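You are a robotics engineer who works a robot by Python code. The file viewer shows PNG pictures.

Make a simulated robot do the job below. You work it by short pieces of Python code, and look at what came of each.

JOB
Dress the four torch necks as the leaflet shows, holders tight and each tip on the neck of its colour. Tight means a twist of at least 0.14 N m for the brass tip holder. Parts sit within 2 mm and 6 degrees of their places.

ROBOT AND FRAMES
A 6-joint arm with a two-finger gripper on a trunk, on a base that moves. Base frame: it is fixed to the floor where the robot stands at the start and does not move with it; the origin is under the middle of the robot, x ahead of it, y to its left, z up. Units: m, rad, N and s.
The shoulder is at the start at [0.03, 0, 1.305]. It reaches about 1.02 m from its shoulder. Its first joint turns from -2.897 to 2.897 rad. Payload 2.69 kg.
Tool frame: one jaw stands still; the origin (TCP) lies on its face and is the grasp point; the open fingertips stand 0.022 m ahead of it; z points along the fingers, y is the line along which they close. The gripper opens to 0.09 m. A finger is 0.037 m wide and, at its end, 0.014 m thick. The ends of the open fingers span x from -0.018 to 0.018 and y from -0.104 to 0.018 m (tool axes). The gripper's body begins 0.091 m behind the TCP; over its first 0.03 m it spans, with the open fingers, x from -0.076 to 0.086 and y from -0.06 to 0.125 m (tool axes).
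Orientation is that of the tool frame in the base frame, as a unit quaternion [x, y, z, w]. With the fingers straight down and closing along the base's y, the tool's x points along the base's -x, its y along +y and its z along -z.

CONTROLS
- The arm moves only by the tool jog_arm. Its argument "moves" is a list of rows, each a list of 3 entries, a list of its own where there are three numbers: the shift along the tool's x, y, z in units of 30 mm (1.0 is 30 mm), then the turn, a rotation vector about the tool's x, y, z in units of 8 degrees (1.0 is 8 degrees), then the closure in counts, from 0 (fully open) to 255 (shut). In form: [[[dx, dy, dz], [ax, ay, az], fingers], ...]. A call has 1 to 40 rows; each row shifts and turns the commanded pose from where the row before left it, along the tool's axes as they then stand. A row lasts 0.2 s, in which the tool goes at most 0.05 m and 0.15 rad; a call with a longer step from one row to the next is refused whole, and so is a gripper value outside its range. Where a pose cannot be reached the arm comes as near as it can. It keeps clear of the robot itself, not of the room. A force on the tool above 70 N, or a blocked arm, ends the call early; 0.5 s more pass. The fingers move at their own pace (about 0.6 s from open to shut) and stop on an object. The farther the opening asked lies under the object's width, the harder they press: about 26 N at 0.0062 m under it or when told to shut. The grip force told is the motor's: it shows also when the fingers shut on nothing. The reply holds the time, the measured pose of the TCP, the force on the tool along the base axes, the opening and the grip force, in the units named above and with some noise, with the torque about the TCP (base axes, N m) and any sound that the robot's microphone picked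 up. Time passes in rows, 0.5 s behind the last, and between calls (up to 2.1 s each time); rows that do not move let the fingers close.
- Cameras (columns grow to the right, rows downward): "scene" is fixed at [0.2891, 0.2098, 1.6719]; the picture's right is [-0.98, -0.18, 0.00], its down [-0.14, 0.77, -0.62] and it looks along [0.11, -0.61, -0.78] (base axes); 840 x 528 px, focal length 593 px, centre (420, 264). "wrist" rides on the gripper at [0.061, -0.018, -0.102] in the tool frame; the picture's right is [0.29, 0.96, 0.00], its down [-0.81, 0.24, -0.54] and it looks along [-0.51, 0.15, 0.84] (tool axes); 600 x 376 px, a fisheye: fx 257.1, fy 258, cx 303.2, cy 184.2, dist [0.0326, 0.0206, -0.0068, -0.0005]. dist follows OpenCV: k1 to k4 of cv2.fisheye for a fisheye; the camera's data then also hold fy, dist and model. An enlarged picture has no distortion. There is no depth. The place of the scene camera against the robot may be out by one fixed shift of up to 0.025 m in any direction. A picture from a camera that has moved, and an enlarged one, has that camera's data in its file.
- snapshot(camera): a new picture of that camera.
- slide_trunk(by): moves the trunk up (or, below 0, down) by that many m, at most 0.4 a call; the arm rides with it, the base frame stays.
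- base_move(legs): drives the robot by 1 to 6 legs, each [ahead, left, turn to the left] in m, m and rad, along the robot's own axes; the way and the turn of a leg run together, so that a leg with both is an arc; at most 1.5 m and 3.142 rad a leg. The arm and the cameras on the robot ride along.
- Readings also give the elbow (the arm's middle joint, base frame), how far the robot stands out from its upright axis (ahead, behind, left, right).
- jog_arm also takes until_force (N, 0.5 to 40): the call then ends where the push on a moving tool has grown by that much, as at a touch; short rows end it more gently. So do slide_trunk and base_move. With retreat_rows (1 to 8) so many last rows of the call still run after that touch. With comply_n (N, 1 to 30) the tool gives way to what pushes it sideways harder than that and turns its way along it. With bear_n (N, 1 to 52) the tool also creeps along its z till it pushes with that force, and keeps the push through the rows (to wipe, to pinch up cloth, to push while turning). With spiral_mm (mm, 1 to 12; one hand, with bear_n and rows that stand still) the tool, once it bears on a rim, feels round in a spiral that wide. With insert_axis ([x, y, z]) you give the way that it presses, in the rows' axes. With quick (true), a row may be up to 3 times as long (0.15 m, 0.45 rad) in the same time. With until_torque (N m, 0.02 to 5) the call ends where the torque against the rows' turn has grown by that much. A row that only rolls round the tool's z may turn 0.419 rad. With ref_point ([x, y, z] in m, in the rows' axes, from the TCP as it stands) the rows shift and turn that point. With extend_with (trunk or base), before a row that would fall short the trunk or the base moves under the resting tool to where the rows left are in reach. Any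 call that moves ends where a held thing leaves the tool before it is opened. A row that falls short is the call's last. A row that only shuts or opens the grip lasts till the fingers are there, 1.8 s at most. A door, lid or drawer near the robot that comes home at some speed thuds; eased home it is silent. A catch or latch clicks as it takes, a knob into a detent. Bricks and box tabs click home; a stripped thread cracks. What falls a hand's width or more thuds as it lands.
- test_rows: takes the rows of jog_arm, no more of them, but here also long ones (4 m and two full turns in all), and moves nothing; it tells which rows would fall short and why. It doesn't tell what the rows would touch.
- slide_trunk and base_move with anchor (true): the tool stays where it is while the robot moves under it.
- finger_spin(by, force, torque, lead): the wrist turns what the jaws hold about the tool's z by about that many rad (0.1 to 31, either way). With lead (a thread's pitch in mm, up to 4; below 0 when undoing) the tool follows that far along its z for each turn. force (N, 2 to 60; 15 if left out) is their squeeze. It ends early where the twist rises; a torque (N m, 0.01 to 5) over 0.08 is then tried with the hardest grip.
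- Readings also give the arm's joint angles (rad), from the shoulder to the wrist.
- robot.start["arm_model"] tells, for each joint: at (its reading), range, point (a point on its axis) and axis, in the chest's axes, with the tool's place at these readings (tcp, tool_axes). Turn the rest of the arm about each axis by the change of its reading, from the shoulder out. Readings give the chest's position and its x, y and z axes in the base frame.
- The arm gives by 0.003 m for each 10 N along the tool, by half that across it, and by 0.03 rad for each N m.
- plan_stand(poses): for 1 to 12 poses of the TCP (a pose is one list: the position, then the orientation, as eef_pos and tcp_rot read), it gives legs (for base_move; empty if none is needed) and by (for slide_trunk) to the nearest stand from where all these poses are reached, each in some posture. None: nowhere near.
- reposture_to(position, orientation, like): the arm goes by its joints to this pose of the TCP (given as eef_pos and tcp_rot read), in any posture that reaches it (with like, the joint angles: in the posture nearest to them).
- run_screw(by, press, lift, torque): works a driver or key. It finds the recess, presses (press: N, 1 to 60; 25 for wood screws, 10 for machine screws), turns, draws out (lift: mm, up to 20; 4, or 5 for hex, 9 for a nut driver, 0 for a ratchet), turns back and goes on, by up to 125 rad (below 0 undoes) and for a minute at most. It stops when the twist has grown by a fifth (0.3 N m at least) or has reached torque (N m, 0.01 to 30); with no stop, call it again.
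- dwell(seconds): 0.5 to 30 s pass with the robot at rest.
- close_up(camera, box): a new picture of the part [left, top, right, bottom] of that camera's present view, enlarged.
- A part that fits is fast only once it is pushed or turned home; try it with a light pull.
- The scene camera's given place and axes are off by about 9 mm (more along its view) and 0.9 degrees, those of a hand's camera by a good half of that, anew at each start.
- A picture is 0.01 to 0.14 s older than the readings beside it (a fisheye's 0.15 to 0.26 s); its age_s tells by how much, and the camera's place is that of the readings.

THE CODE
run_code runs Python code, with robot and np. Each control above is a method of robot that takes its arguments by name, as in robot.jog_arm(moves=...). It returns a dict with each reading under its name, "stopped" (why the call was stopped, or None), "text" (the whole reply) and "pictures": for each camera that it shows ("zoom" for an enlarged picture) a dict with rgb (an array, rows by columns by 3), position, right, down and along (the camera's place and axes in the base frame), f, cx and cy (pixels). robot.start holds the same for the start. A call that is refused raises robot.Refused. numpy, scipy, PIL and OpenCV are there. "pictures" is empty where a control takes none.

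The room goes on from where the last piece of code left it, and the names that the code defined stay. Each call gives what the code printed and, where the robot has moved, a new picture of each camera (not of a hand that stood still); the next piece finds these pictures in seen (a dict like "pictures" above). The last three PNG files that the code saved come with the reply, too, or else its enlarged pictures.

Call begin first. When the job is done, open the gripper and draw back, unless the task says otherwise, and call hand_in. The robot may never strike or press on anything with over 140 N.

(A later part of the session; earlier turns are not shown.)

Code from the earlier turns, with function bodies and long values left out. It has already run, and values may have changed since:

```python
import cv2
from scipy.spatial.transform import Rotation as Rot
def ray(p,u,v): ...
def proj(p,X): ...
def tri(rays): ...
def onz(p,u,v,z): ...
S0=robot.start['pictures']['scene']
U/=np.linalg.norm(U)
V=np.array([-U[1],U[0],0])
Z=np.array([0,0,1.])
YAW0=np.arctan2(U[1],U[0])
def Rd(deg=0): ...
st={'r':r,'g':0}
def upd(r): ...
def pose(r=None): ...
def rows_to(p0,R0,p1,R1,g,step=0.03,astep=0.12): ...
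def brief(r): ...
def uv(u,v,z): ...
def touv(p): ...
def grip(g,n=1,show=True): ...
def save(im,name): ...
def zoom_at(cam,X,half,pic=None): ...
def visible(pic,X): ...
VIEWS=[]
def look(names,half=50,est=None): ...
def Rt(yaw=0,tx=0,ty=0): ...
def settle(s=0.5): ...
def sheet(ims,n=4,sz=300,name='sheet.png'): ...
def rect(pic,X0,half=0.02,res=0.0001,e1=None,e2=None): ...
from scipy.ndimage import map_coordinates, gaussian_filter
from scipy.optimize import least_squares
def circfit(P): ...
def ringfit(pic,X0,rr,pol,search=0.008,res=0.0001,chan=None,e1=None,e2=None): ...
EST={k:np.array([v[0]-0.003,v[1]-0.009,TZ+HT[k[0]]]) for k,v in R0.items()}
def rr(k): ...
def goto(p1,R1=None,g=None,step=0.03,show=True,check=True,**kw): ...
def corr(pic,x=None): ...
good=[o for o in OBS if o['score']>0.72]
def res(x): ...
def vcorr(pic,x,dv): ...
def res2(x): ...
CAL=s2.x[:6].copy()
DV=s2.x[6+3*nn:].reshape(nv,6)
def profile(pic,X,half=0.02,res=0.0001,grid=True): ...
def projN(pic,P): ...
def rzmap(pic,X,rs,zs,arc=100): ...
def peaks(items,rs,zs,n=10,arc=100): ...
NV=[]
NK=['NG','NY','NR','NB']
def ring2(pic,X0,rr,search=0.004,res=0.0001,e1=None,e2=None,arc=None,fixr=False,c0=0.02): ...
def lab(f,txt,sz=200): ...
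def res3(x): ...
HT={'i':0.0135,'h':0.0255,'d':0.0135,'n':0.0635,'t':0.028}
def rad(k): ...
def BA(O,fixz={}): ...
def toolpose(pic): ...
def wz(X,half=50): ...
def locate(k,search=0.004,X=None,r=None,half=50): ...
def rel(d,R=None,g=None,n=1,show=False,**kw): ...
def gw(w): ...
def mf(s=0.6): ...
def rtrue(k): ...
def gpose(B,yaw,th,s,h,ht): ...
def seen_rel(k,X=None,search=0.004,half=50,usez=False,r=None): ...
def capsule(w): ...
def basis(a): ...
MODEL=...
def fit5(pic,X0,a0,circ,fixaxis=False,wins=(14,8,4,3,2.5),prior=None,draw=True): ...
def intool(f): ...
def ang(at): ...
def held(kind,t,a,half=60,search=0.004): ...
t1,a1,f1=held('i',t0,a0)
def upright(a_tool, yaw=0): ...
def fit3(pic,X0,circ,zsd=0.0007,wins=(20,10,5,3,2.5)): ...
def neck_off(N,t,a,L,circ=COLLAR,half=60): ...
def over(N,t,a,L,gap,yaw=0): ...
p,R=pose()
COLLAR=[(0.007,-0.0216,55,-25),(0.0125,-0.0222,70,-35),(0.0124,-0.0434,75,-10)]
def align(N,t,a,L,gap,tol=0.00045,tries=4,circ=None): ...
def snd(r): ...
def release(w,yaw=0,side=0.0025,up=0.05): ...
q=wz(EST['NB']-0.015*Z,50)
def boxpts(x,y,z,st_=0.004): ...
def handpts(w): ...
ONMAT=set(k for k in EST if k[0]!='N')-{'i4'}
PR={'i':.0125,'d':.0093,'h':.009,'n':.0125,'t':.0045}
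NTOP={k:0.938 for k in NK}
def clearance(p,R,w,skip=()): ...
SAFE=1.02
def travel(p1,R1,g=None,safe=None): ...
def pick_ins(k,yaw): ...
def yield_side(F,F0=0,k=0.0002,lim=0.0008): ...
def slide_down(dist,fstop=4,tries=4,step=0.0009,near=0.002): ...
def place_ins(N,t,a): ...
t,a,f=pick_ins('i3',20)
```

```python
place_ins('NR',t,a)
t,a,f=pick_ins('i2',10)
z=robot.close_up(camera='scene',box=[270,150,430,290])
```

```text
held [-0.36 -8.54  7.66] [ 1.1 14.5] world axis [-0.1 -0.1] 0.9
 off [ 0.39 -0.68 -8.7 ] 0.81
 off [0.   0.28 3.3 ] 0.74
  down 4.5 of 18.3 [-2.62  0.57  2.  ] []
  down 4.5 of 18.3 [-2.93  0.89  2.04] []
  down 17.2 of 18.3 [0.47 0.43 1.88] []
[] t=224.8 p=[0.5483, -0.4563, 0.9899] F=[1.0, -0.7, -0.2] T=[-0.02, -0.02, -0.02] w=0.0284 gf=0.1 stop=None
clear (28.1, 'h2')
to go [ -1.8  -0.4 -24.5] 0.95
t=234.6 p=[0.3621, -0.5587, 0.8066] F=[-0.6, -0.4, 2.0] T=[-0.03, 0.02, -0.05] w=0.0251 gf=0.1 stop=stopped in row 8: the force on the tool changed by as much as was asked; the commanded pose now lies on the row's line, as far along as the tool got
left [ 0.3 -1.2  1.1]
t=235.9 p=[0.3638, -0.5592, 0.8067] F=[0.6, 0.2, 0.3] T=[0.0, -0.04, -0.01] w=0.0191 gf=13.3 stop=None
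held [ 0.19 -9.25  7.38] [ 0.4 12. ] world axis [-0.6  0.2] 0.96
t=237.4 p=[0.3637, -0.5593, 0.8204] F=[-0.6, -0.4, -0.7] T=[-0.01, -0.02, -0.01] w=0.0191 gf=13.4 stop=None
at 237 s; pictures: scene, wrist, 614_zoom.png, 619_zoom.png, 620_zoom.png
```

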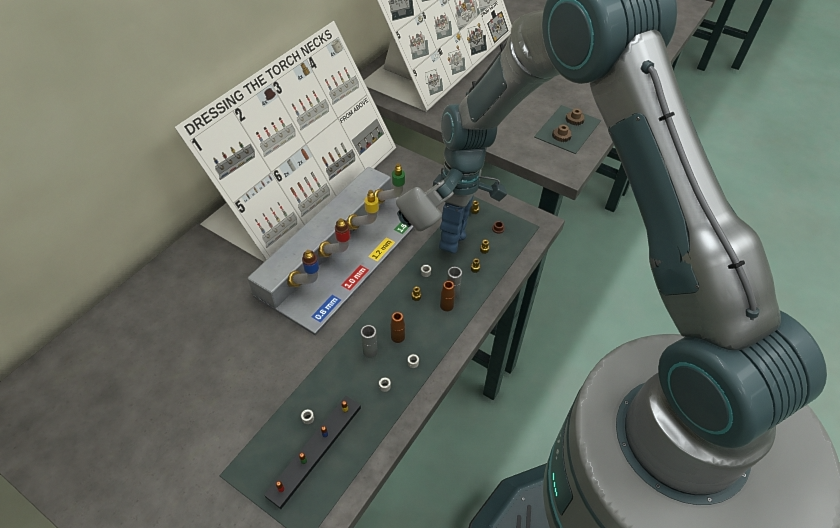

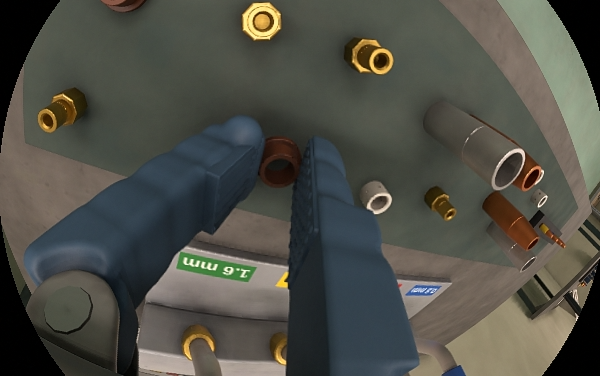

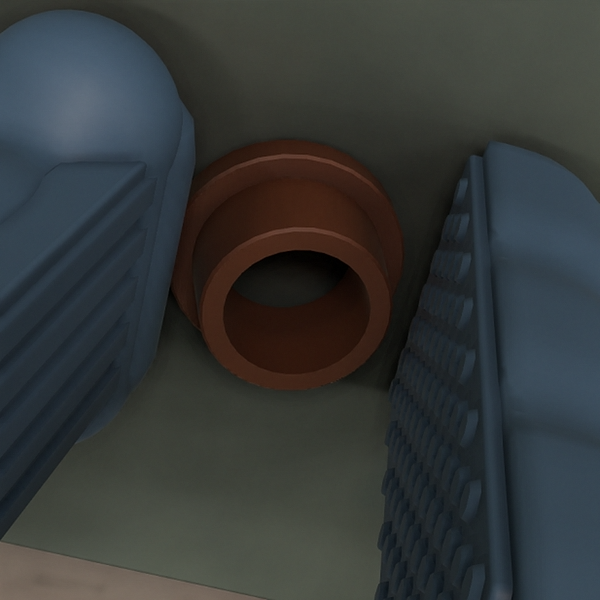

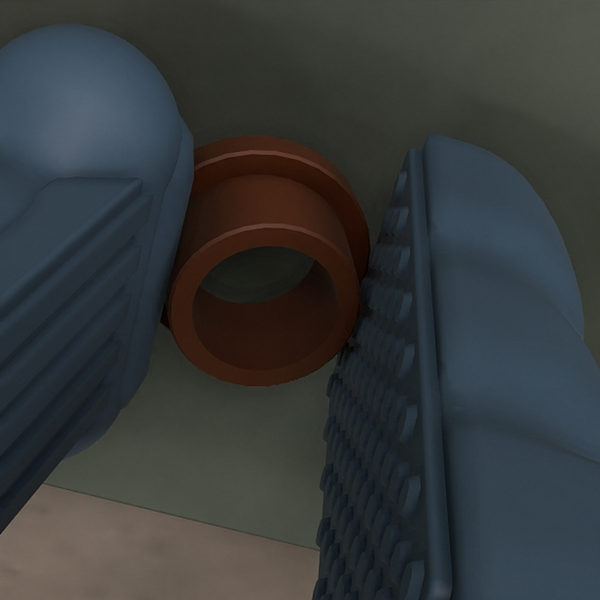

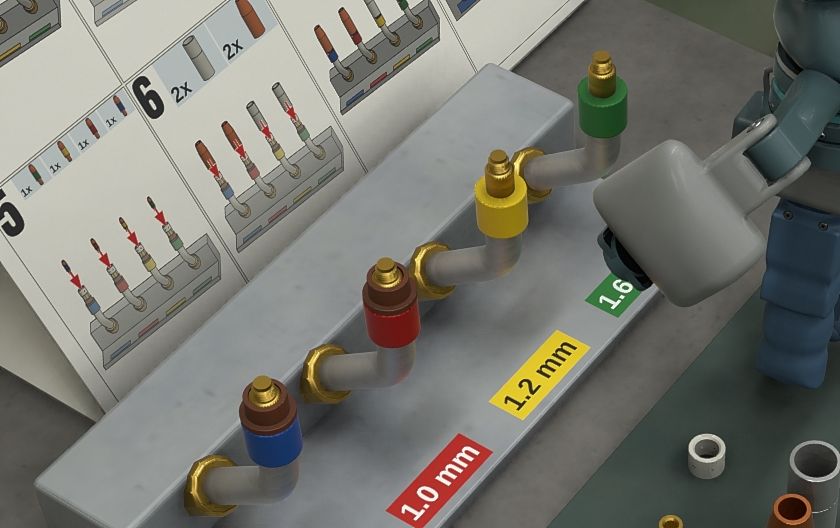

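```python
BIAS=-0.0005*U+0.001*Z
def neck_off(N,t,a,L,circ=COLLAR,half=60):
    q=wz(EST[N]-0.015*Z,half);f=fit3(q,EST[N],circ)
    bot=q['tp']+q['tR']@(t-a*L)
    return f['X']-bot+BIAS,f
place_ins('NY',t,a)
t,a,f=pick_ins('i1',0)
place_ins('NG',t,a)
travel(uv(0.60,-0.42,1.02),Rd(0))
z=robot.close_up(camera='scene',box=[280,150,430,290]);save(z['pictures']['zoom']['rgb'],'a.png')
```

```text
held [ 0.27 -9.24  7.24] [ 0.7 12. ] world axis [-0.4  0. ] 0.91
 off [ -0.79  -0.34 -10.86] 0.78
 off [-0.18  0.52  7.22] 0.66
 off [-0.47 -0.52  3.44] 0.72
 off [-0.13 -0.03  4.83] 0.7
  down 8.9 of 16.8 [ 0.34  0.4  -0.7 ] []
  down 9.3 of 16.8 [ 0.65  1.28 -0.82] []
  down 9.5 of 16.8 [-1.51 -1.71  0.74] []
  down 9.8 of 16.8 [0.1  0.45 1.73] []
Traceback (most recent call last):
  File "code43", line 7, in <module>
    place_ins('NY',t,a)
    ~~~~~~~~~^^^^^^^^^^
  File "code41", line 41, in place_ins
    if not ok: raise RuntimeError('not down')
               ^^^^^^^^^^^^^^^^^^^^^^^^^^^^^^
RuntimeError: not down
at 258 s; pictures: scene, wrist, 634_zoom.png, 639_zoom.png, 643_zoom.png
```

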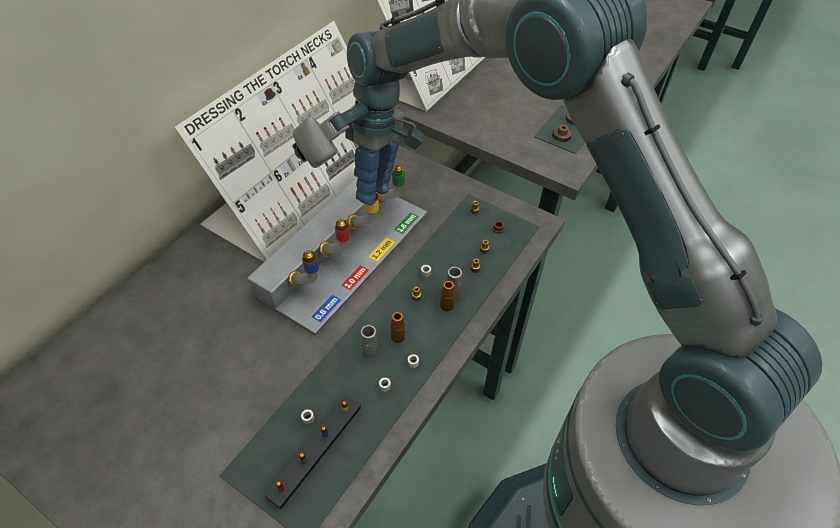

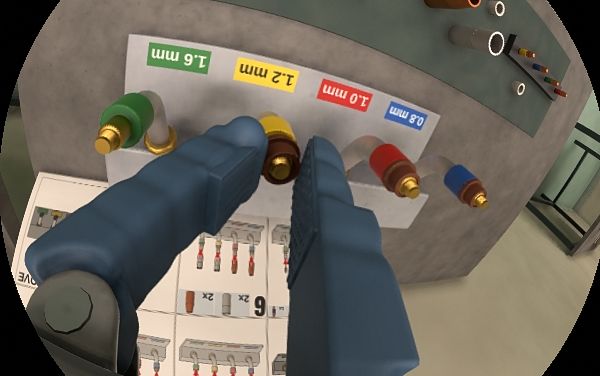

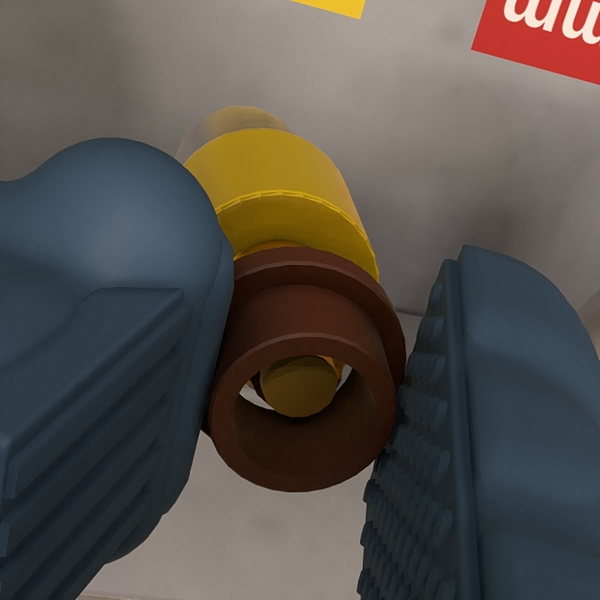

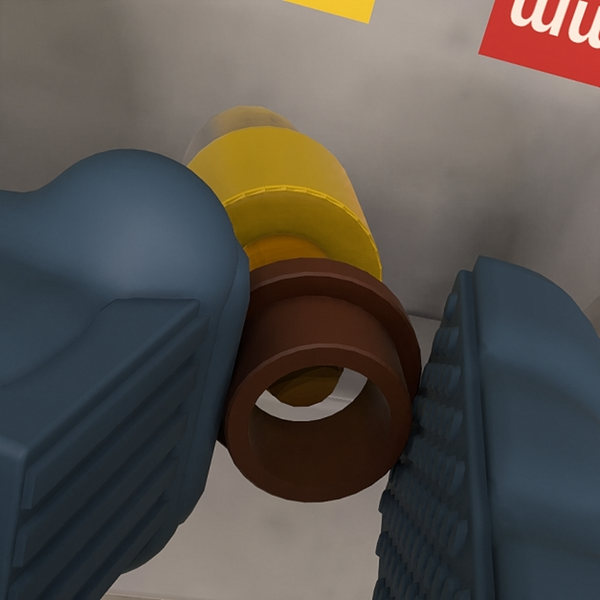

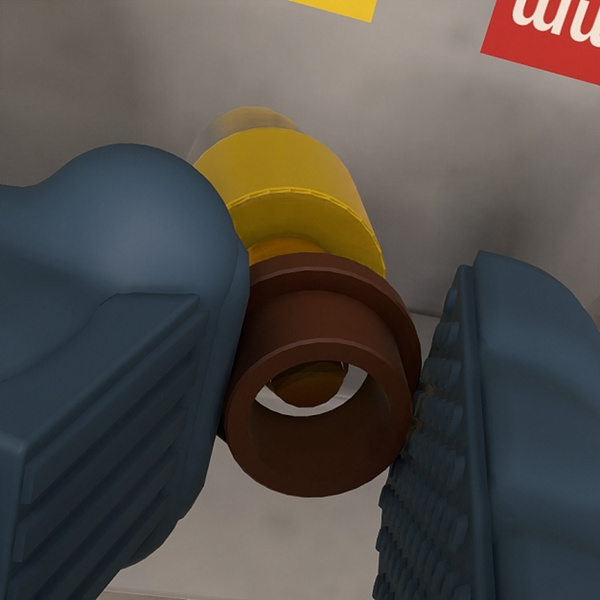

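```python
print(mf(),st['r']['eef_pos'],st['r']['torque'])
for i in range(4):
    r=rel([0,0,-0.001]);print(snd(r),mf(),st['r']['eef_pos'],st['r']['torque'])
d,f=neck_off('NY',t,a,0.0135,circ=COLLAR[1:]);print(touv(d)*1000,f['inl']);save(f['vis'],'a.png')
```

```text
[0.41 0.77 1.78] [0.5122, -0.5366, 0.9464] [0.06, -0.02, -0.01]
[] [0.73 0.69 1.16] [0.5122, -0.5366, 0.9464] [-0.02, -0.04, 0.0]
[] [-1.51 -1.17  3.63] [0.513, -0.5355, 0.945] [-0.02, 0.0, 0.03]
[] [-0.33  0.56  5.37] [0.5128, -0.5361, 0.9453] [0.01, -0.01, -0.01]
[] [-3.07  1.21  3.65] [0.5126, -0.5361, 0.9435] [0.05, 0.01, -0.02]
[-2.5319 -0.488  23.0217] 0.6288659793814433
at 262 s; pictures: scene, wrist, a.png
```

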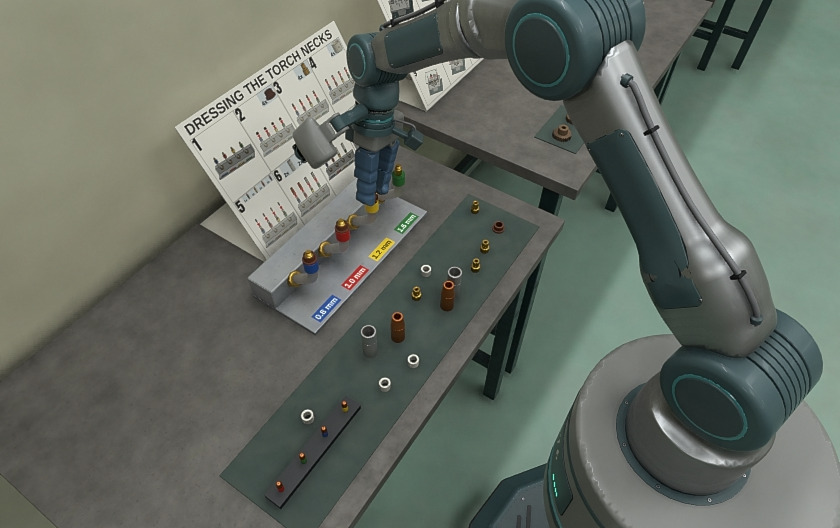

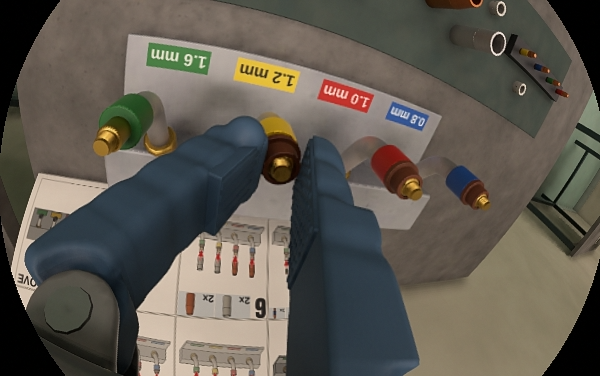

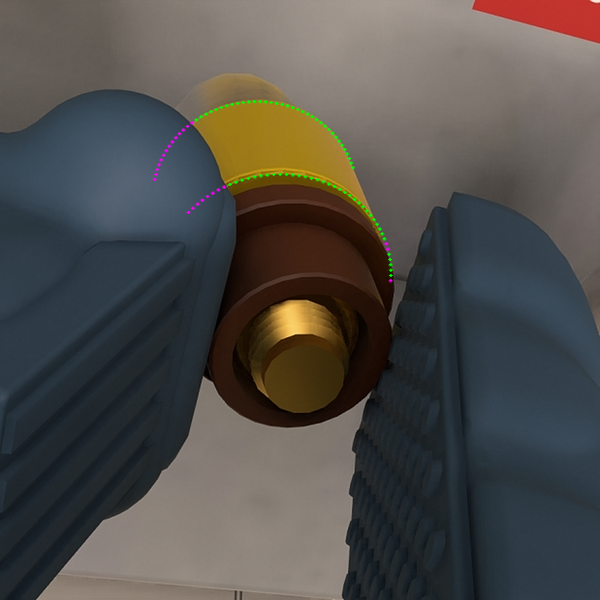

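```python
release(0.028)
rel(0.015*U);settle()
z=zoom_at('scene',onz(S0,360,215,0.92),44);save(z['rgb'],'a.png')
q=wz(EST['NY']-0.015*Z,50);save(q['rgb'],'b.png')
```

```text
[] t=265.6 p=[0.5127, -0.533, 0.9929] F=[0.3, 0.1, 0.9] T=[-0.03, 0.0, 0.0] w=0.0281 gf=0.0 stop=None
at 267 s; pictures: scene, wrist, a.png, b.png
```

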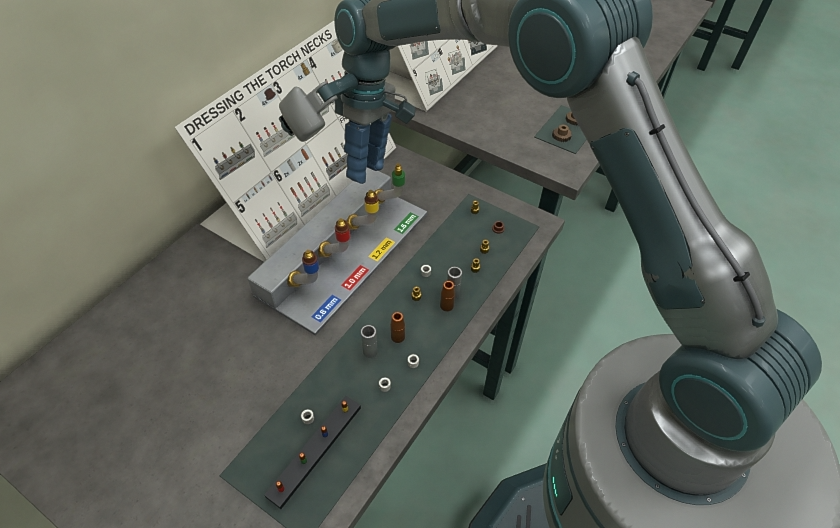

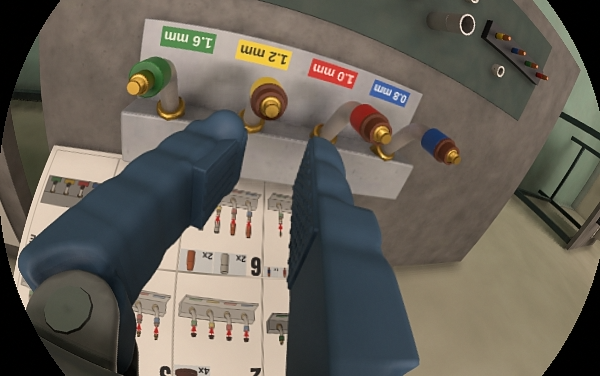

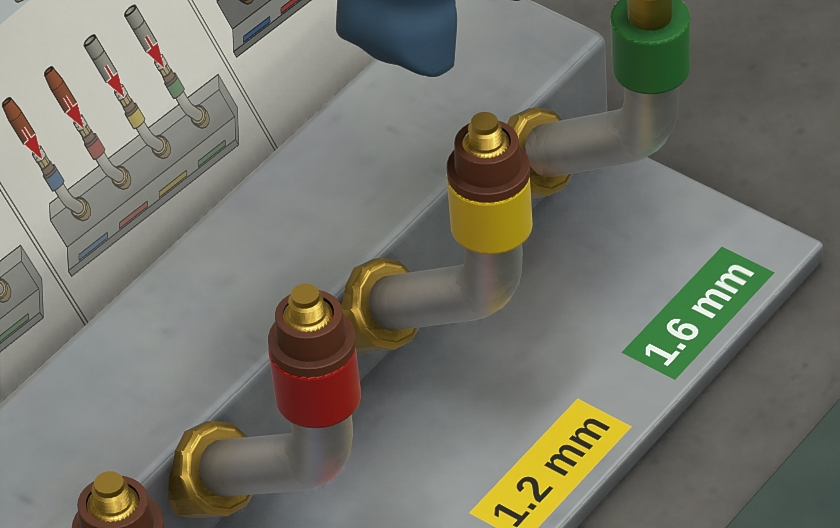

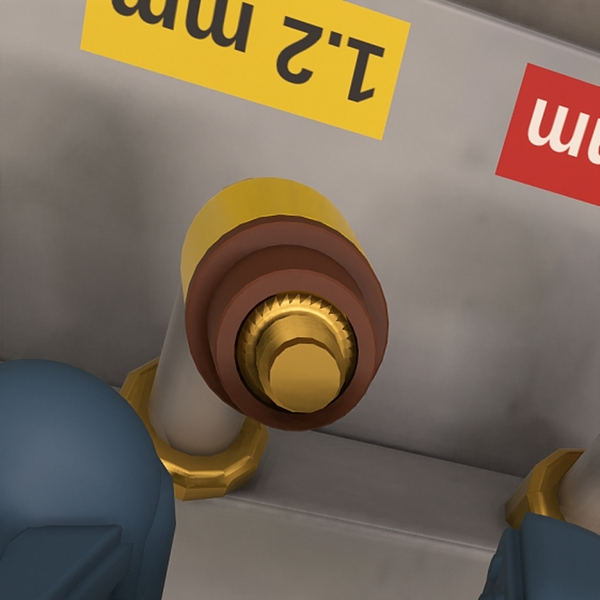

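```python
def place_ins(N,t,a):
    pp,Rp=over(N,t,a,0.0135,0.007);travel(pp,Rp)
    t,a,f=held('i',t,a)
    d,f=align(N,t,a,0.0135,-0.004)
    ok=slide_down(0.0216-d[2],fstop=5,near=0.007)
    if not ok: raise RuntimeError('not down')
    release(0.028)
t,a,f=pick_ins('i1',0)
place_ins('NG',t,a)
rel(0.015*U);settle()
z=zoom_at('scene',onz(S0,385,190,0.92),44);save(z['rgb'],'a.png')
q=wz(EST['NG']-0.015*Z,50);save(q['rgb'],'b.png')
```

```text
clear (22.4, 'h2')
to go [  0.    0.3 -21.6] 0.97
t=275.8 p=[0.2764, -0.6288, 0.8061] F=[-1.0, -0.2, 1.8] T=[-0.04, 0.03, 0.0] w=0.0259 gf=0.0 stop=None
left [1.  0.5 0.7]
t=277.5 p=[0.2763, -0.6288, 0.808] F=[-0.7, -0.8, 3.1] T=[0.02, 0.03, 0.0] w=0.0182 gf=8.5 stop=None
held [-1.02 -8.51  8.15] [ 0.6 15.1] world axis [-0.5  3.1] 0.91
t=278.9 p=[0.2765, -0.6291, 0.8201] F=[-0.1, -0.2, 0.4] T=[0.03, 0.01, 0.01] w=0.0182 gf=8.9 stop=None
held [-0.86 -8.48  7.88] [ 1. 15.] world axis [-0.4 -0.2] 0.89
 off [-2.76 -0.62 -7.17] 0.84
 off [0.85 0.01 4.18] 0.66
 off [-0.65 -0.02  4.  ] 0.74
 off [-0.56  0.04  3.89] 0.75
 off [ 0.81 -0.03  3.63] 0.66
  down 6.1 of 18.0 [ 0.89 -0.84  0.56] []
  down 6.4 of 18.0 [ 0.89 -0.1   0.82] []
  down 17.9 of 18.0 [ 3.45 -1.53  3.8 ] []
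[] t=302.7 p=[0.4789, -0.6108, 0.9879] F=[0.9, 0.6, 0.8] T=[0.01, -0.02, 0.02] w=0.0286 gf=0.0 stop=None
at 304 s; pictures: scene, wrist, a.png, b.png
```

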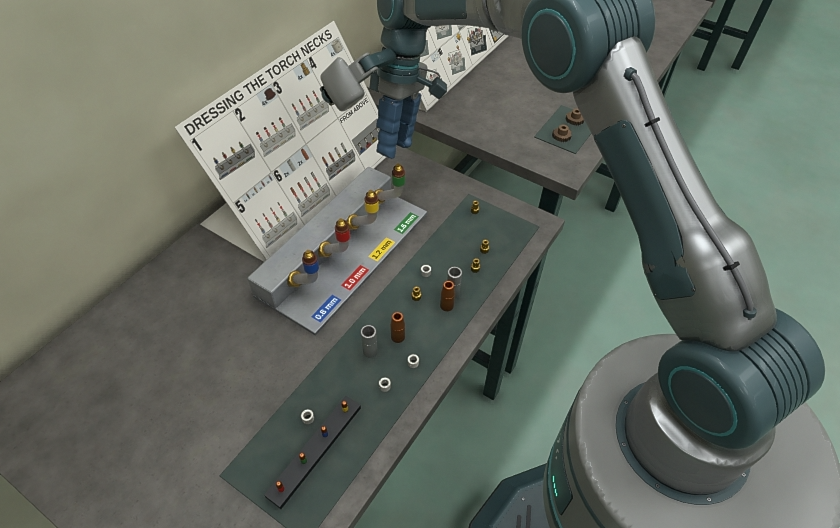

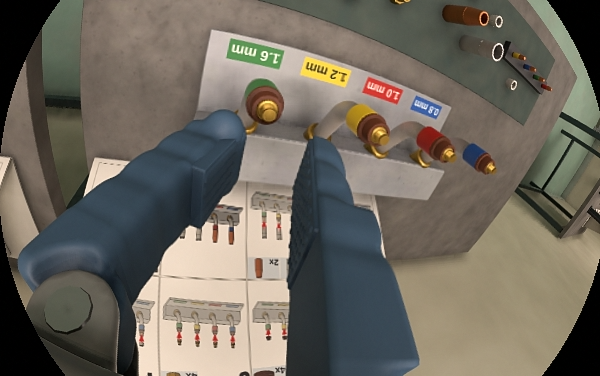

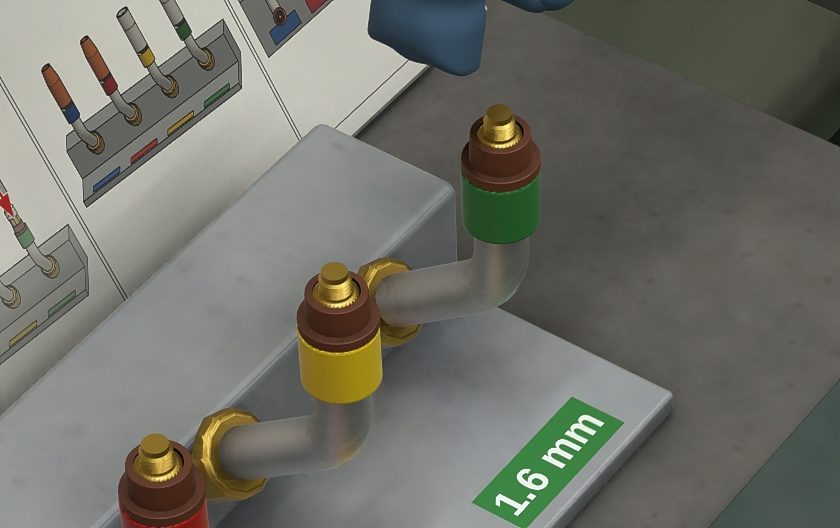

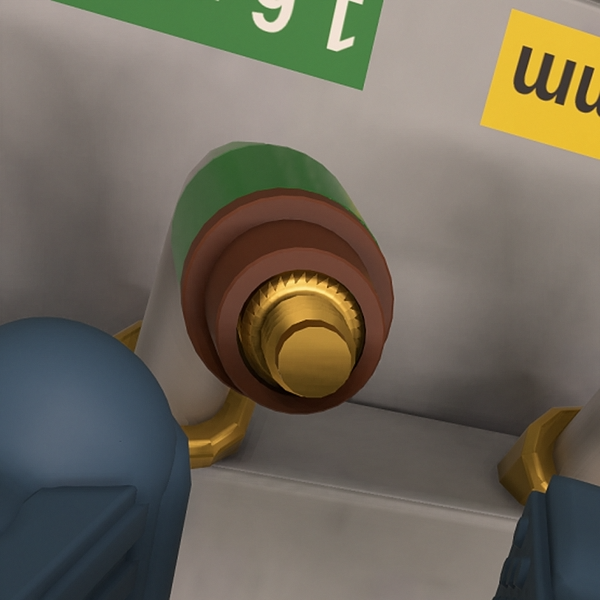

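```python
def octa(pic,Xtop,arc=115,dz=-0.0139):
    g=gaussian_filter(np.log(pic['rgb'].astype(np.float32)+15),(0.9,0.9,0));gy,gx=np.gradient(g,axis=(0,1))
    d=pic['position']-Xtop;a0=np.arctan2(d[1],d[0]);best=[]
    for phi in np.radians(np.arange(0,45,1.)):
        sc=[]
        for ap in(0.0078,0.008,0.0082):
            P=[];T=[]
            for j in range(8):
                a=YAW0+phi+j*np.pi/4
                if abs((a-a0+np.pi)%(2*np.pi)-np.pi)>np.radians(arc):continue
                n=np.array([np.cos(a),np.sin(a),0]);tt=np.array([-n[1],n[0],0])
                for s in np.linspace(-0.0028,0.0028,9):P.append(Xtop+dz*Z+ap*n+s*tt);T.append(tt)
            P=np.array(P);T=np.array(T);q=projN(pic,P);t=projN(pic,P+1e-5*T)-q;t/=np.linalg.norm(t,axis=1,keepdims=True)
            pr=0;pt=0
            for c in range(3):
                A=map_coordinates(gx[...,c],[q[:,1],q[:,0]],order=1);B=map_coordinates(gy[...,c],[q[:,1],q[:,0]],order=1)
                pr=pr+(A*t[:,1]-B*t[:,0])**2;pt=pt+(A*t[:,0]+B*t[:,1])**2
            s=np.sqrt(np.maximum(pr-25*pt,0));sc.append((s/(s+0.03)).mean())
        best.append(max(sc))
    b=np.array(best);b=(b+np.roll(b,1)+np.roll(b,-1))/3
    return int(b.argmax()),round(float(b.max()),2)
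OCT={}
for k in['h1','h2','h3','h4']:
    L=[octa(vcorr(o['pic'],CAL,DV[o['i']]),EST[k]) for o in good if o['k']==k]
    a=np.angle(sum(s**3*np.exp(1j*np.radians(x*8)) for x,s in L))/8;OCT[k]=np.degrees(a);print(k,round(OCT[k],1),L)
    print([(round(y),clearance(*gpose(EST[k]-HT['h']*Z,y,8.4,0.0095,0.012,0.007),0.024,[k])) for y in OCT[k]+np.arange(-2,4)*45])
# leaflet: corners seen in two wrist views
cv=[NV[0],NV[1]]
save(np.hstack([VIEWS[9]['w']['rgb'],VIEWS[17]['w']['rgb']]),'a.png')
Sx=dict(S0)
obsS=[(EST['NG'],(399,168.5)),(EST['NY'],(371,193)),(EST['NR'],(341,221.5)),(EST['NB'],(308,253)),(EST['h1'],(475,202)),(EST['tR'],(278.5,483.5)),(EST['tY'],(344,403)),(EST['nS2'],(368,331)),(EST['i1'],(498,224.5)),(EST['d3'],(384,381.5))]
ss=least_squares(lambda x:np.r_[np.concatenate([proj(corr(S0,x),X)-uv_ for X,uv_ in obsS]),x*10],np.zeros(6),x_scale=0.01);SCAL=ss.x;print(SCAL,np.round(ss.fun[:20],1))
S1=corr(S0,SCAL)
bl=onz(S1,266,260,0.783);br=onz(S1,396,146,0.783);print('leaf bottom',touv(bl),touv(br))
o,d=ray(S1,331,21);tr=o+d*((br@V-o@V)/(d@V));print('leaf top right',touv(tr))
```

```text
h1 -19.5 [(25, 0.88), (27, 0.84), (25, 0.87), (25, 0.79), (26, 0.78), (25, 0.91), (26, 0.87), (26, 0.87), (25, 0.83)]
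[(-109, (46.0, 'h2')), (-64, (47.4, 'NG')), (-19, (9.1, 'NG')), (26, (58.8, 'NG')), (71, (47.5, 'plate')), (116, (33.9, 'plate'))]
h2 -19.1 [(27, 0.87), (26, 0.9), (26, 0.91), (27, 0.83), (26, 0.9), (25, 0.89), (25, 0.9), (25, 0.87), (26, 0.9), (26, 0.92)]
[(-109, (11.8, 'h3')), (-64, (22.6, 'h3')), (-19, (7.2, 'h3')), (26, (10.1, 'h3')), (71, (18.3, 'h3')), (116, (16.2, 'h3'))]
h3 -18.4 [(27, 0.89), (27, 0.89), (27, 0.89), (26, 0.91), (26, 0.9), (27, 0.84), (27, 0.86), (27, 0.91), (26, 0.86), (26, 0.92), (27, 0.9)]
[(-108, (18.6, 'h2')), (-63, (16.0, 'h2')), (-18, (-3.0, 'h2')), (27, (-6.5, 'h2')), (72, (12.1, 'h2')), (117, (22.5, 'h2'))]
h4 -1.1 [(44, 0.85), (44, 0.92), (44, 0.85), (44, 0.88), (2, 0.44), (44, 0.5), (43, 0.89), (44, 0.86), (44, 0.92), (44, 0.88)]
[(-91, (-10.7, 'nC1')), (-46, (-11.0, 'NR')), (-1, (2.0, 'd1')), (44, (2.6, 'd1')), (89, (13.2, 'nC1')), (134, (10.3, 'nC1'))]
[ 0.0016 -0.0222 -0.0038  0.0041  0.0052 -0.0032] [-1.2 -2.2 -0.5 -0.3 -0.2  0.   0.5 -0.   0.5  1.2  0.7 -1.3 -0.1 -0.2 -0.2  1.3  0.4  0.4  0.1  1.5]
leaf bottom [ 0.843  -0.1538  0.783 ] [ 0.8271 -0.5757  0.783 ]
leaf top right [ 0.9836 -0.5757  1.0419]
at 304 s; pictures: a.png
```

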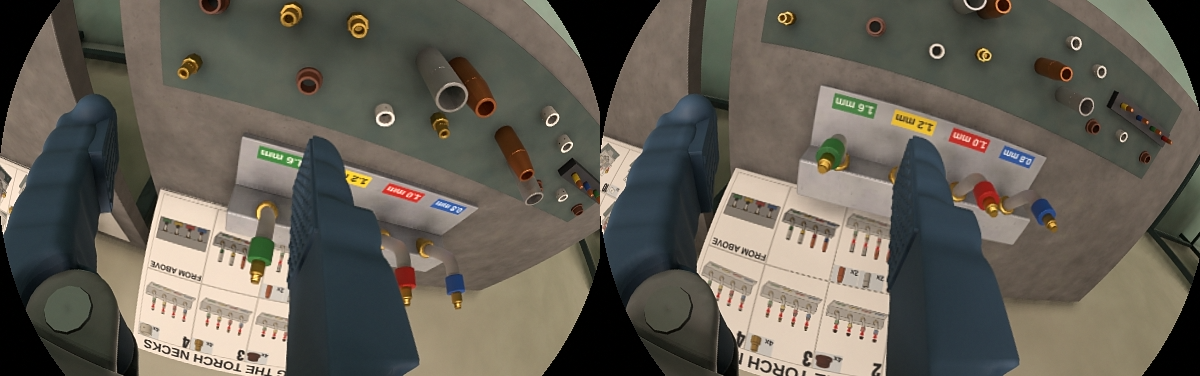

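```python
MODEL['h']=[(0.00596,-0.0002,180),(0.0032,-0.0009,180),(0.006,-0.0088,60,-20),(0.006,-0.0134,60,-20)]
def pick_h(k,yaw,minc=5):
    B=EST[k]-HT['h']*Z;pg,Rg=gpose(B,yaw,8.4,0.008+0.0011,0.012,0.0075)
    c=clearance(pg,Rg,0.020,[k]);print('clear',c);assert c[0]>minc
    travel(pg+0.024*Z,Rg,gw(0.019))
    d,f=seen_rel(k,usez=True);want=EST[k]-pg;err=d-want;print('to go',np.round(touv(err)*1000,1),round(f['score'],2),f['r'],octa(f['pic'],f['X']));assert f['score']>0.7
    rel(err*[1,1,0]);rel((err+0.008*Z)*[0,0,1],n=5,until_force=4);settle()
    d,f=seen_rel(k,usez=True);err=d-want;print('to go',np.round(touv(err)*1000,1),round(f['score'],2))
    r=rel(err,n=5,until_force=2.5,show=True);settle()
    d,f=seen_rel(k,usez=True);print('left',np.round(touv(d-want)*1000,1))
    r=grip(gw(0.009),n=2)
    rel([0,0,0.015],n=3);settle()
    t0=Rg.T@(EST[k]-pg)+[0,0.001,0];t,a,f=held('h',t0,Rg.T@Z,half=50);ONMAT.discard(k)
    print(brief(st['r']));return t,a,f
t,a,f=pick_h('h1',25.5);save(np.hstack([f['pic']['rgb'],f['vis']]),'a.png')
```

```text
clear (58.7, 'NG')
to go [ -2.   -0.7 -23.1] 0.94 0.005926977381115505 (26, 0.77)
to go [-1.4  0.9 -7.1] 0.94
t=312.8 p=[0.3274, -0.6724, 0.8124] F=[-0.5, -0.7, 0.4] T=[0.01, -0.01, 0.0] w=0.0189 gf=0.1 stop=None
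left [ 0.9  0.2 -0.6]
t=314.1 p=[0.3278, -0.6725, 0.8126] F=[0.8, 0.6, -0.1] T=[0.01, 0.01, -0.01] w=0.0114 gf=12.0 stop=None
held [ 0.2  -4.94  1.73] [-0.6 11.8] world axis [-0.6  3.3] 0.85
t=315.6 p=[0.3266, -0.6724, 0.827] F=[-0.5, 0.5, 0.0] T=[-0.02, 0.0, -0.01] w=0.0114 gf=11.5 stop=None
at 316 s; pictures: scene, wrist, a.png
```

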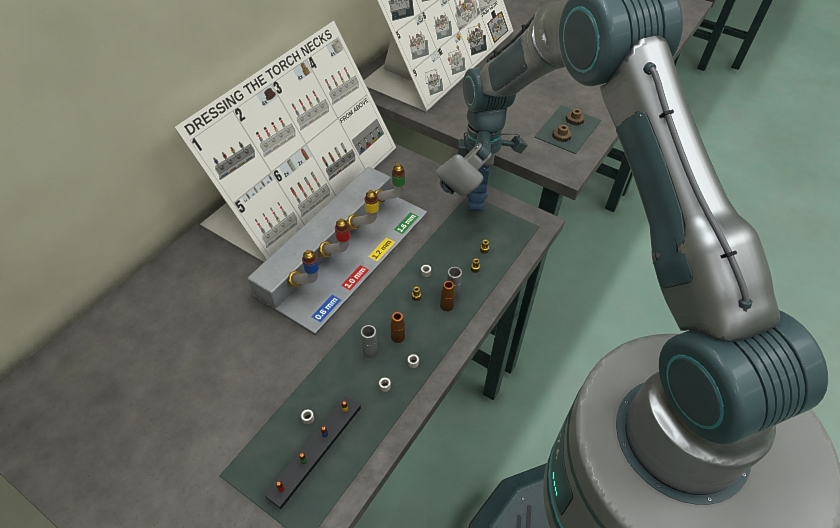

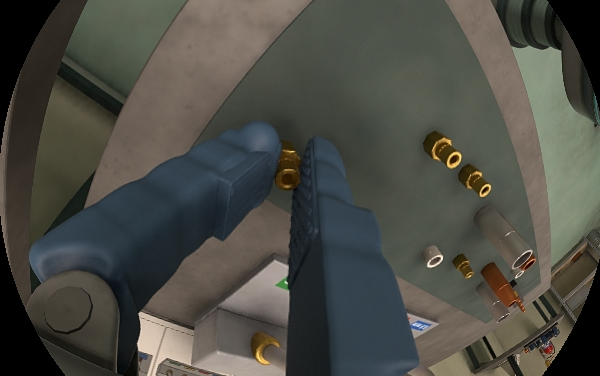

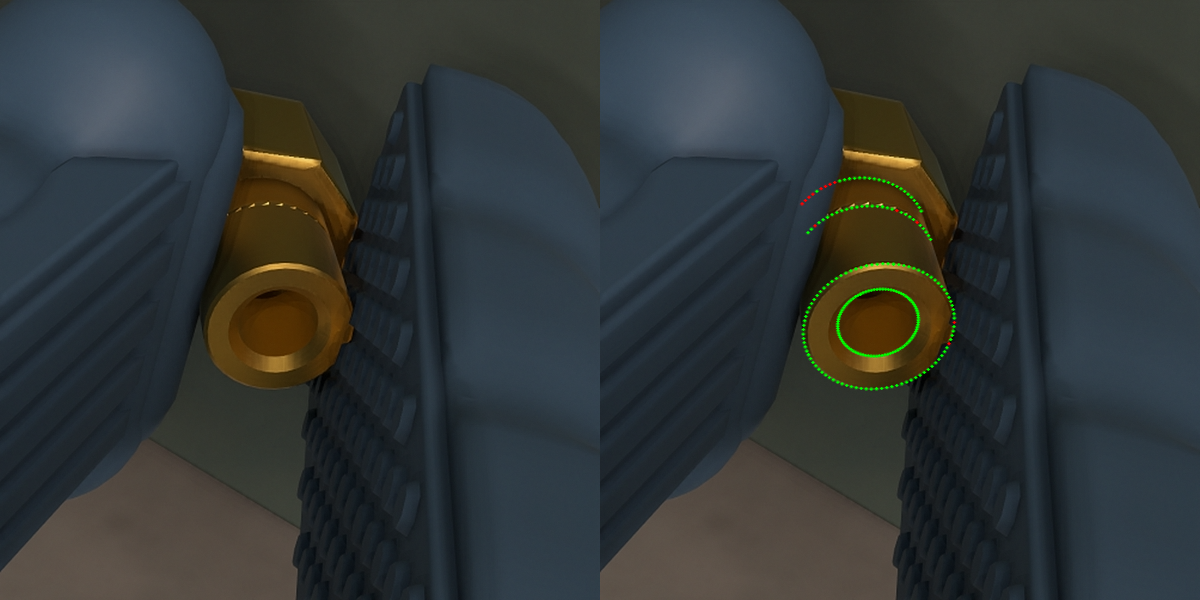

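```python
def edges(pic):
    g=gaussian_filter(np.log(pic['rgb'].astype(np.float32)+15),(0.9,0.9,0));gy,gx=np.gradient(g,axis=(0,1))
    def strength(xs,ys,nx,ny):
        pr=0;pt=0
        for c in range(3):
            A=map_coordinates(gx[...,c],[ys,xs],order=1);Bq=map_coordinates(gy[...,c],[ys,xs],order=1)
            pr=pr+(A*nx+Bq*ny)**2;pt=pt+(A*ny-Bq*nx)**2
        return np.sqrt(np.maximum(pr-2*pt,0))
    return strength
def fingermask(pic):
    im=gaussian_filter(pic['rgb'].astype(np.float32),(1.5,1.5,0));r,g,b=im[...,0],im[...,1],im[...,2]
    m=(b>r*1.25+3)&(g>r*1.12)&(b<g*1.62+4)&(b>g*1.04)
    return cv2.dilate(cv2.morphologyEx(m.astype(np.uint8),cv2.MORPH_OPEN,np.ones((5,5))),np.ones((7,7)))>0
def wirefit(pic,X0,R0_,wire,wins=(10,6,4,3,2.5),wt=(0,0,0,3,3,3),mask=True):
    """wire(camera position in part frame)->points,tangents (part frame)"""
    S=edges(pic);fm=fingermask(pic);x=np.zeros(6)
    def tf(x):return X0+x[:3],R0_@Rot.from_rotvec(x[3:]).as_matrix()
    for w in wins:
        X,R=tf(x);P,T=wire(R.T@(pic['position']-X))
        q=projN(pic,X+P@R.T);t=projN(pic,X+(P+1e-5*T)@R.T)-q;t/=np.linalg.norm(t,axis=1,keepdims=True);nrm=np.c_[t[:,1],-t[:,0]]
        s=np.arange(-w,w+.01,0.25);xs=q[:,:1]+nrm[:,:1]*s;ys=q[:,1:]+nrm[:,1:]*s
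        pr=S(xs,ys,nrm[:,:1],nrm[:,1:]);kk=(pr*np.exp(-0.5*(s/w)**2)).argmax(1);ii=np.arange(len(q))
        qi=np.clip(np.round(q).astype(int),0,[fm.shape[1]-1,fm.shape[0]-1]);free=~fm[qi[:,1],qi[:,0]] if mask else np.ones(len(q),bool)
        ok=(pr[ii,kk]>0.012)&(kk>0)&(kk<len(s)-1)&free;m=np.c_[xs[ii,kk],ys[ii,kk]]
        def f(x):
            X,R=tf(x);return np.r_[((projN(pic,X+P@R.T)-m)*nrm).sum(1)[ok],x*np.array(wt)]
        x=least_squares(f,x,loss='cauchy',f_scale=max(0.7,w/5),x_scale=[1e-4]*3+[1e-2]*3).x
    e=f(x)[:-6];X,R=tf(x);vis=pic['rgb'].copy()
    for (u,v),o,fr in zip(projN(pic,X+P@R.T),ok,free):
        if fr:cv2.circle(vis,(int(u*16),int(v*16)),14,(0,255,0) if o else (255,0,255),-1,cv2.LINE_AA,4)
    return dict(X=X,R=R,a=R[:,2],vis=vis,inl=float((np.abs(e)<1.2).sum()/max(1,free.sum())),pic=pic)
def w_circ(c,r,z,arc=180,mid=0,da=4):
    th=np.arctan2(c[1],c[0])+np.radians(np.arange(-arc,arc,da)+da/2+mid)
    return np.c_[r*np.cos(th),r*np.sin(th),z+0*th],np.c_[-np.sin(th),np.cos(th),0*th]
def w_sil(c,r,z0,z1,n=14):
    a=np.arctan2(c[1],c[0]);b=np.arccos(r/np.hypot(c[0],c[1]));zz=np.linspace(z0,z1,n)
    P=np.vstack([np.c_[r*np.cos(a+s*b)+0*zz,r*np.sin(a+s*b)+0*zz,zz] for s in(-1,1)]);return P,np.tile([0,0,1.],(2*n,1))
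def w_oct(c,ap,z,lim=75):
    P=[];T=[]
    for j in range(8):
        a=j*np.pi/4;n=np.array([np.cos(a),np.sin(a),0]);tt=np.array([-n[1],n[0],0])
        if np.degrees(np.arccos(n[:2]@c[:2]/np.hypot(c[0],c[1])))>lim:continue
        for s in np.linspace(-0.0028,0.0028,14):P.append(z*Z+ap*n+s*tt);T.append(tt)
    return np.array(P),np.array(T)
def cat(L): return np.vstack([a for a,b in L]),np.vstack([b for a,b in L])
def wire_h(c): return cat([w_circ(c,0.00596,-0.0003),w_circ(c,0.0032,-0.0009,da=8),w_circ(c,0.0041,0,da=8),w_sil(c,0.006,-0.001,-0.0085),w_oct(c,0.008,-0.0139),w_oct(c,0.008,-0.0254)])
def frame(a,xhint):
    a=a/np.linalg.norm(a);x=xhint-a*(xhint@a);x/=np.linalg.norm(x);return np.column_stack([x,np.cross(a,x),a])
# check the model on a holder that stands on the mat
o=[o for o in good if o['k']=='h2' and o['i']==6][0];pc=vcorr(o['pic'],CAL,DV[6])
g1=wirefit(pc,EST['h2'],frame(Z,Rd(25.9)[:,0]),wire_h);print((g1['X']-EST['h2'])*1000,np.degrees(g1['a'][:2]),g1['inl'])
q=f['pic'];g2=wirefit(q,f['X'],frame(f['a'],q['tR'][:,0]),wire_h);t2,a2=intool(g2);print(t2*1000,ang(a2),g2['inl'])
g3=wirefit(q,f['X'],frame(q['tR']@[0,np.sin(.147),-np.cos(.147)],q['tR'][:,0]),wire_h,wins=(20,14,10,6,4,3));t3,a3=intool(g3);print(t3*1000,ang(a3),g3['inl'])
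save(np.hstack([g1['vis'],g2['vis'],g3['vis']]),'a.png')
```

```text
[ 0.2309 -0.2944 -0.4911] [ 0.7345 -0.5026] 0.8801369863013698
[ 0.0864 -4.9182  1.8708] [-0.8 11.4] 0.9288537549407114
[ 0.0646 -4.9142  1.9059] [-0.8 11.3] 0.9051383399209486
at 316 s; pictures: a.png
```

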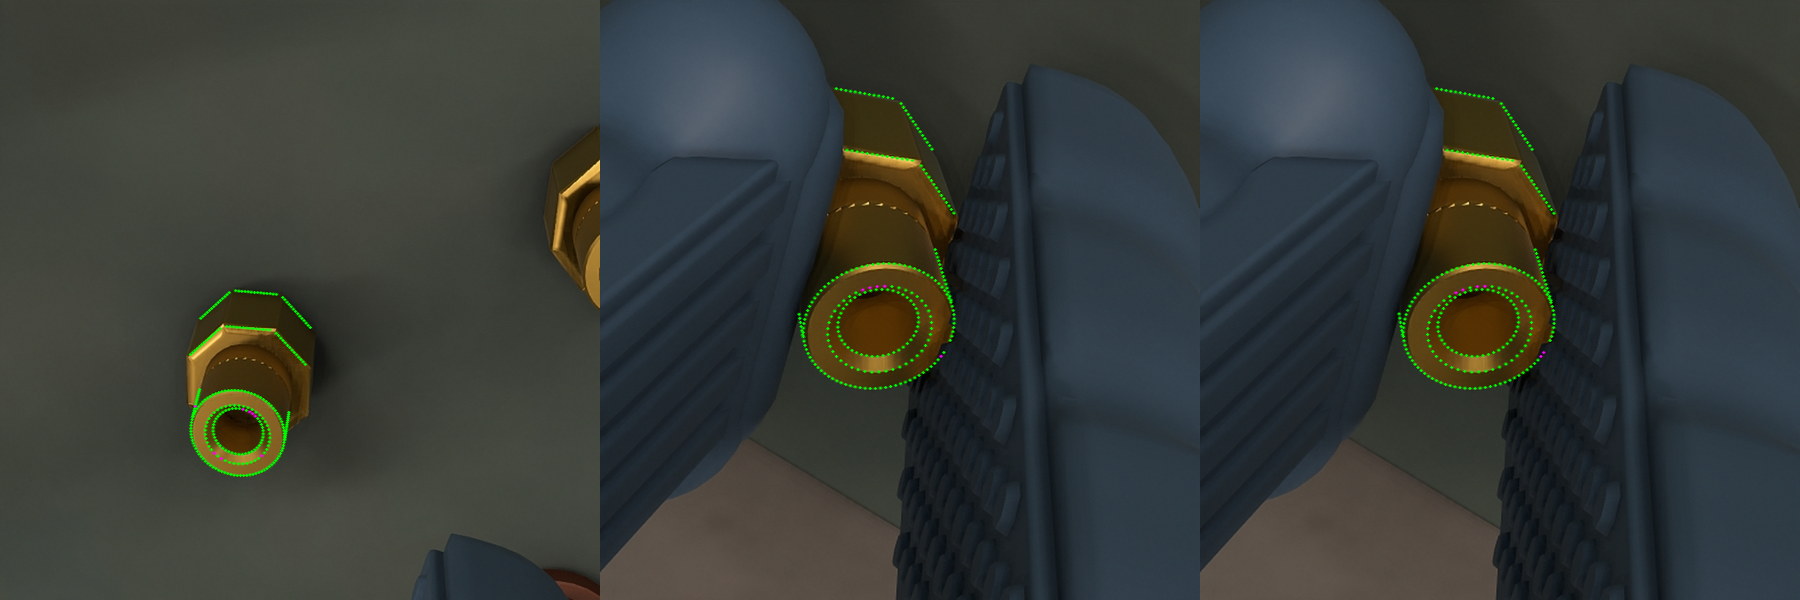

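```python
WIRE={'h':wire_h}
def held2(kind,t,a,half=55,search=0.003,spin=0,ring=True):
    p,R=pose();q=wz(p+R@(t-a*0.006),half);X=q['tp']+q['tR']@t;aw=q['tR']@a;e1,e2=basis(aw)
    if ring:
        r=rtrue(kind);f=ring2(q,X,(r-0.0002,r+0.0002),search=search,e1=e1,e2=e2);X=q['position']+(f['X']-q['position'])*r/f['r']
    f=wirefit(q,X,frame(aw,q['tR'][:,0])@Rot.from_euler('z',spin).as_matrix(),WIRE[kind],wins=(16,10,6,4,3,2.5));t,a=intool(f)
    print('held',np.round(t*1000,2),ang(a),'world axis',np.round(np.degrees(touv(f['a'])[:2]),1),round(f['inl'],2));return t,a,f
def neck_off(N,t,a,L,circ=COLLAR,half=60):
    q=wz(EST[N]-0.015*Z,half);f=fit3(q,EST[N],circ)
    bot=q['tp']+q['tR']@(t-a*L);xh=q['tR'][:,0]*[1,1,0]
    return f['X']-bot+0.0004*xh+0.0008*Z,f
CI=[(0.0125,-0.0184,70,-30),(0.010,-0.0179,50,-30),(0.0124,-0.0434,75,-10),(0.0097,-0.0085,50,-25)]
def spin_rows(p,R,C,ang_,dz=0,astep=0.14,g=None):
    n=int(np.ceil(abs(ang_)/astep));rows=[];g=st['g'] if g is None else g
    Q=Rot.from_rotvec(Z*ang_/n).as_matrix()
    d=R.T@(C+Q@(p-C)+dz/n*Z-p);rv=R.T@Z*ang_/n
    return [[(d/0.03).tolist(),(rv/np.radians(8)).tolist(),g]]*n
t,a=t3,a3;LH=0.0255
pp,Rp=over('NG',t,a,LH,0.007,yaw=120)
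travel(pp,Rp)
print(st['r']['joint angles'],st['r']["joints allow a turn about the tool's z of"])
p,R=pose();print(robot.test_rows(moves=spin_rows(p,R,EST['NG'],np.radians(-270)))['text'])
t,a,f1=held2('h',t,a)
d,f=neck_off('NG',t,a,LH,CI);print(touv(d)*1000,f['inl'])
save(np.hstack([f1['vis'],f['vis']]),'a.png')
```

```text
Traceback (most recent call last):
  File "code50", line 22, in <module>
    print(st['r']['joint angles'],st['r']["joints allow a turn about the tool's z of"])
                                  ~~~~~~~^^^^^^^^^^^^^^^^^^^^^^^^^^^^^^^^^^^^^^^^^^^^^
KeyError: "joints allow a turn about the tool's z of"
at 322 s; pictures: scene, wrist
```

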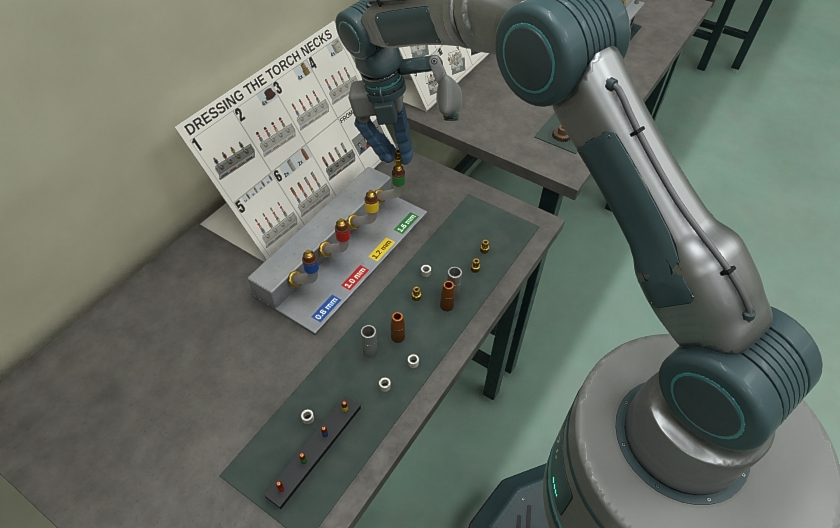

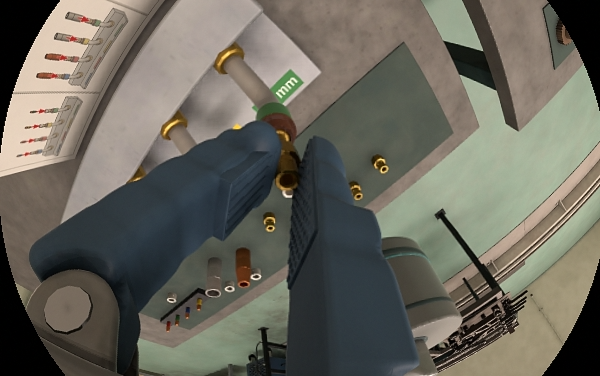

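```python
print(st['r']['joint angles'])
p,R=pose();print(robot.test_rows(moves=spin_rows(p,R,EST['NG'],np.radians(-270)))['text'])
t,a,f1=held2('h',t,a)
d,f=neck_off('NG',t,a,LH,CI);print(touv(d)*1000,f['inl'])
save(np.hstack([f1['vis'],f['vis']]),'a.png')
z=zoom_at('scene',onz(S0,398,165,0.92),44);save(z['rgb'],'b.png')
```

```text
[0.71, 0.822, 0.0, 1.216, -0.141, 1.244, -2.337]
every row is in reach
held [-1.3  -4.54  3.95] [-2.3 12.2] world axis [-1.6  0.8] 0.73
[ 1.3187 -0.8532 -4.1346] 0.6545454545454545
at 322 s; pictures: scene, wrist, a.png, b.png
```

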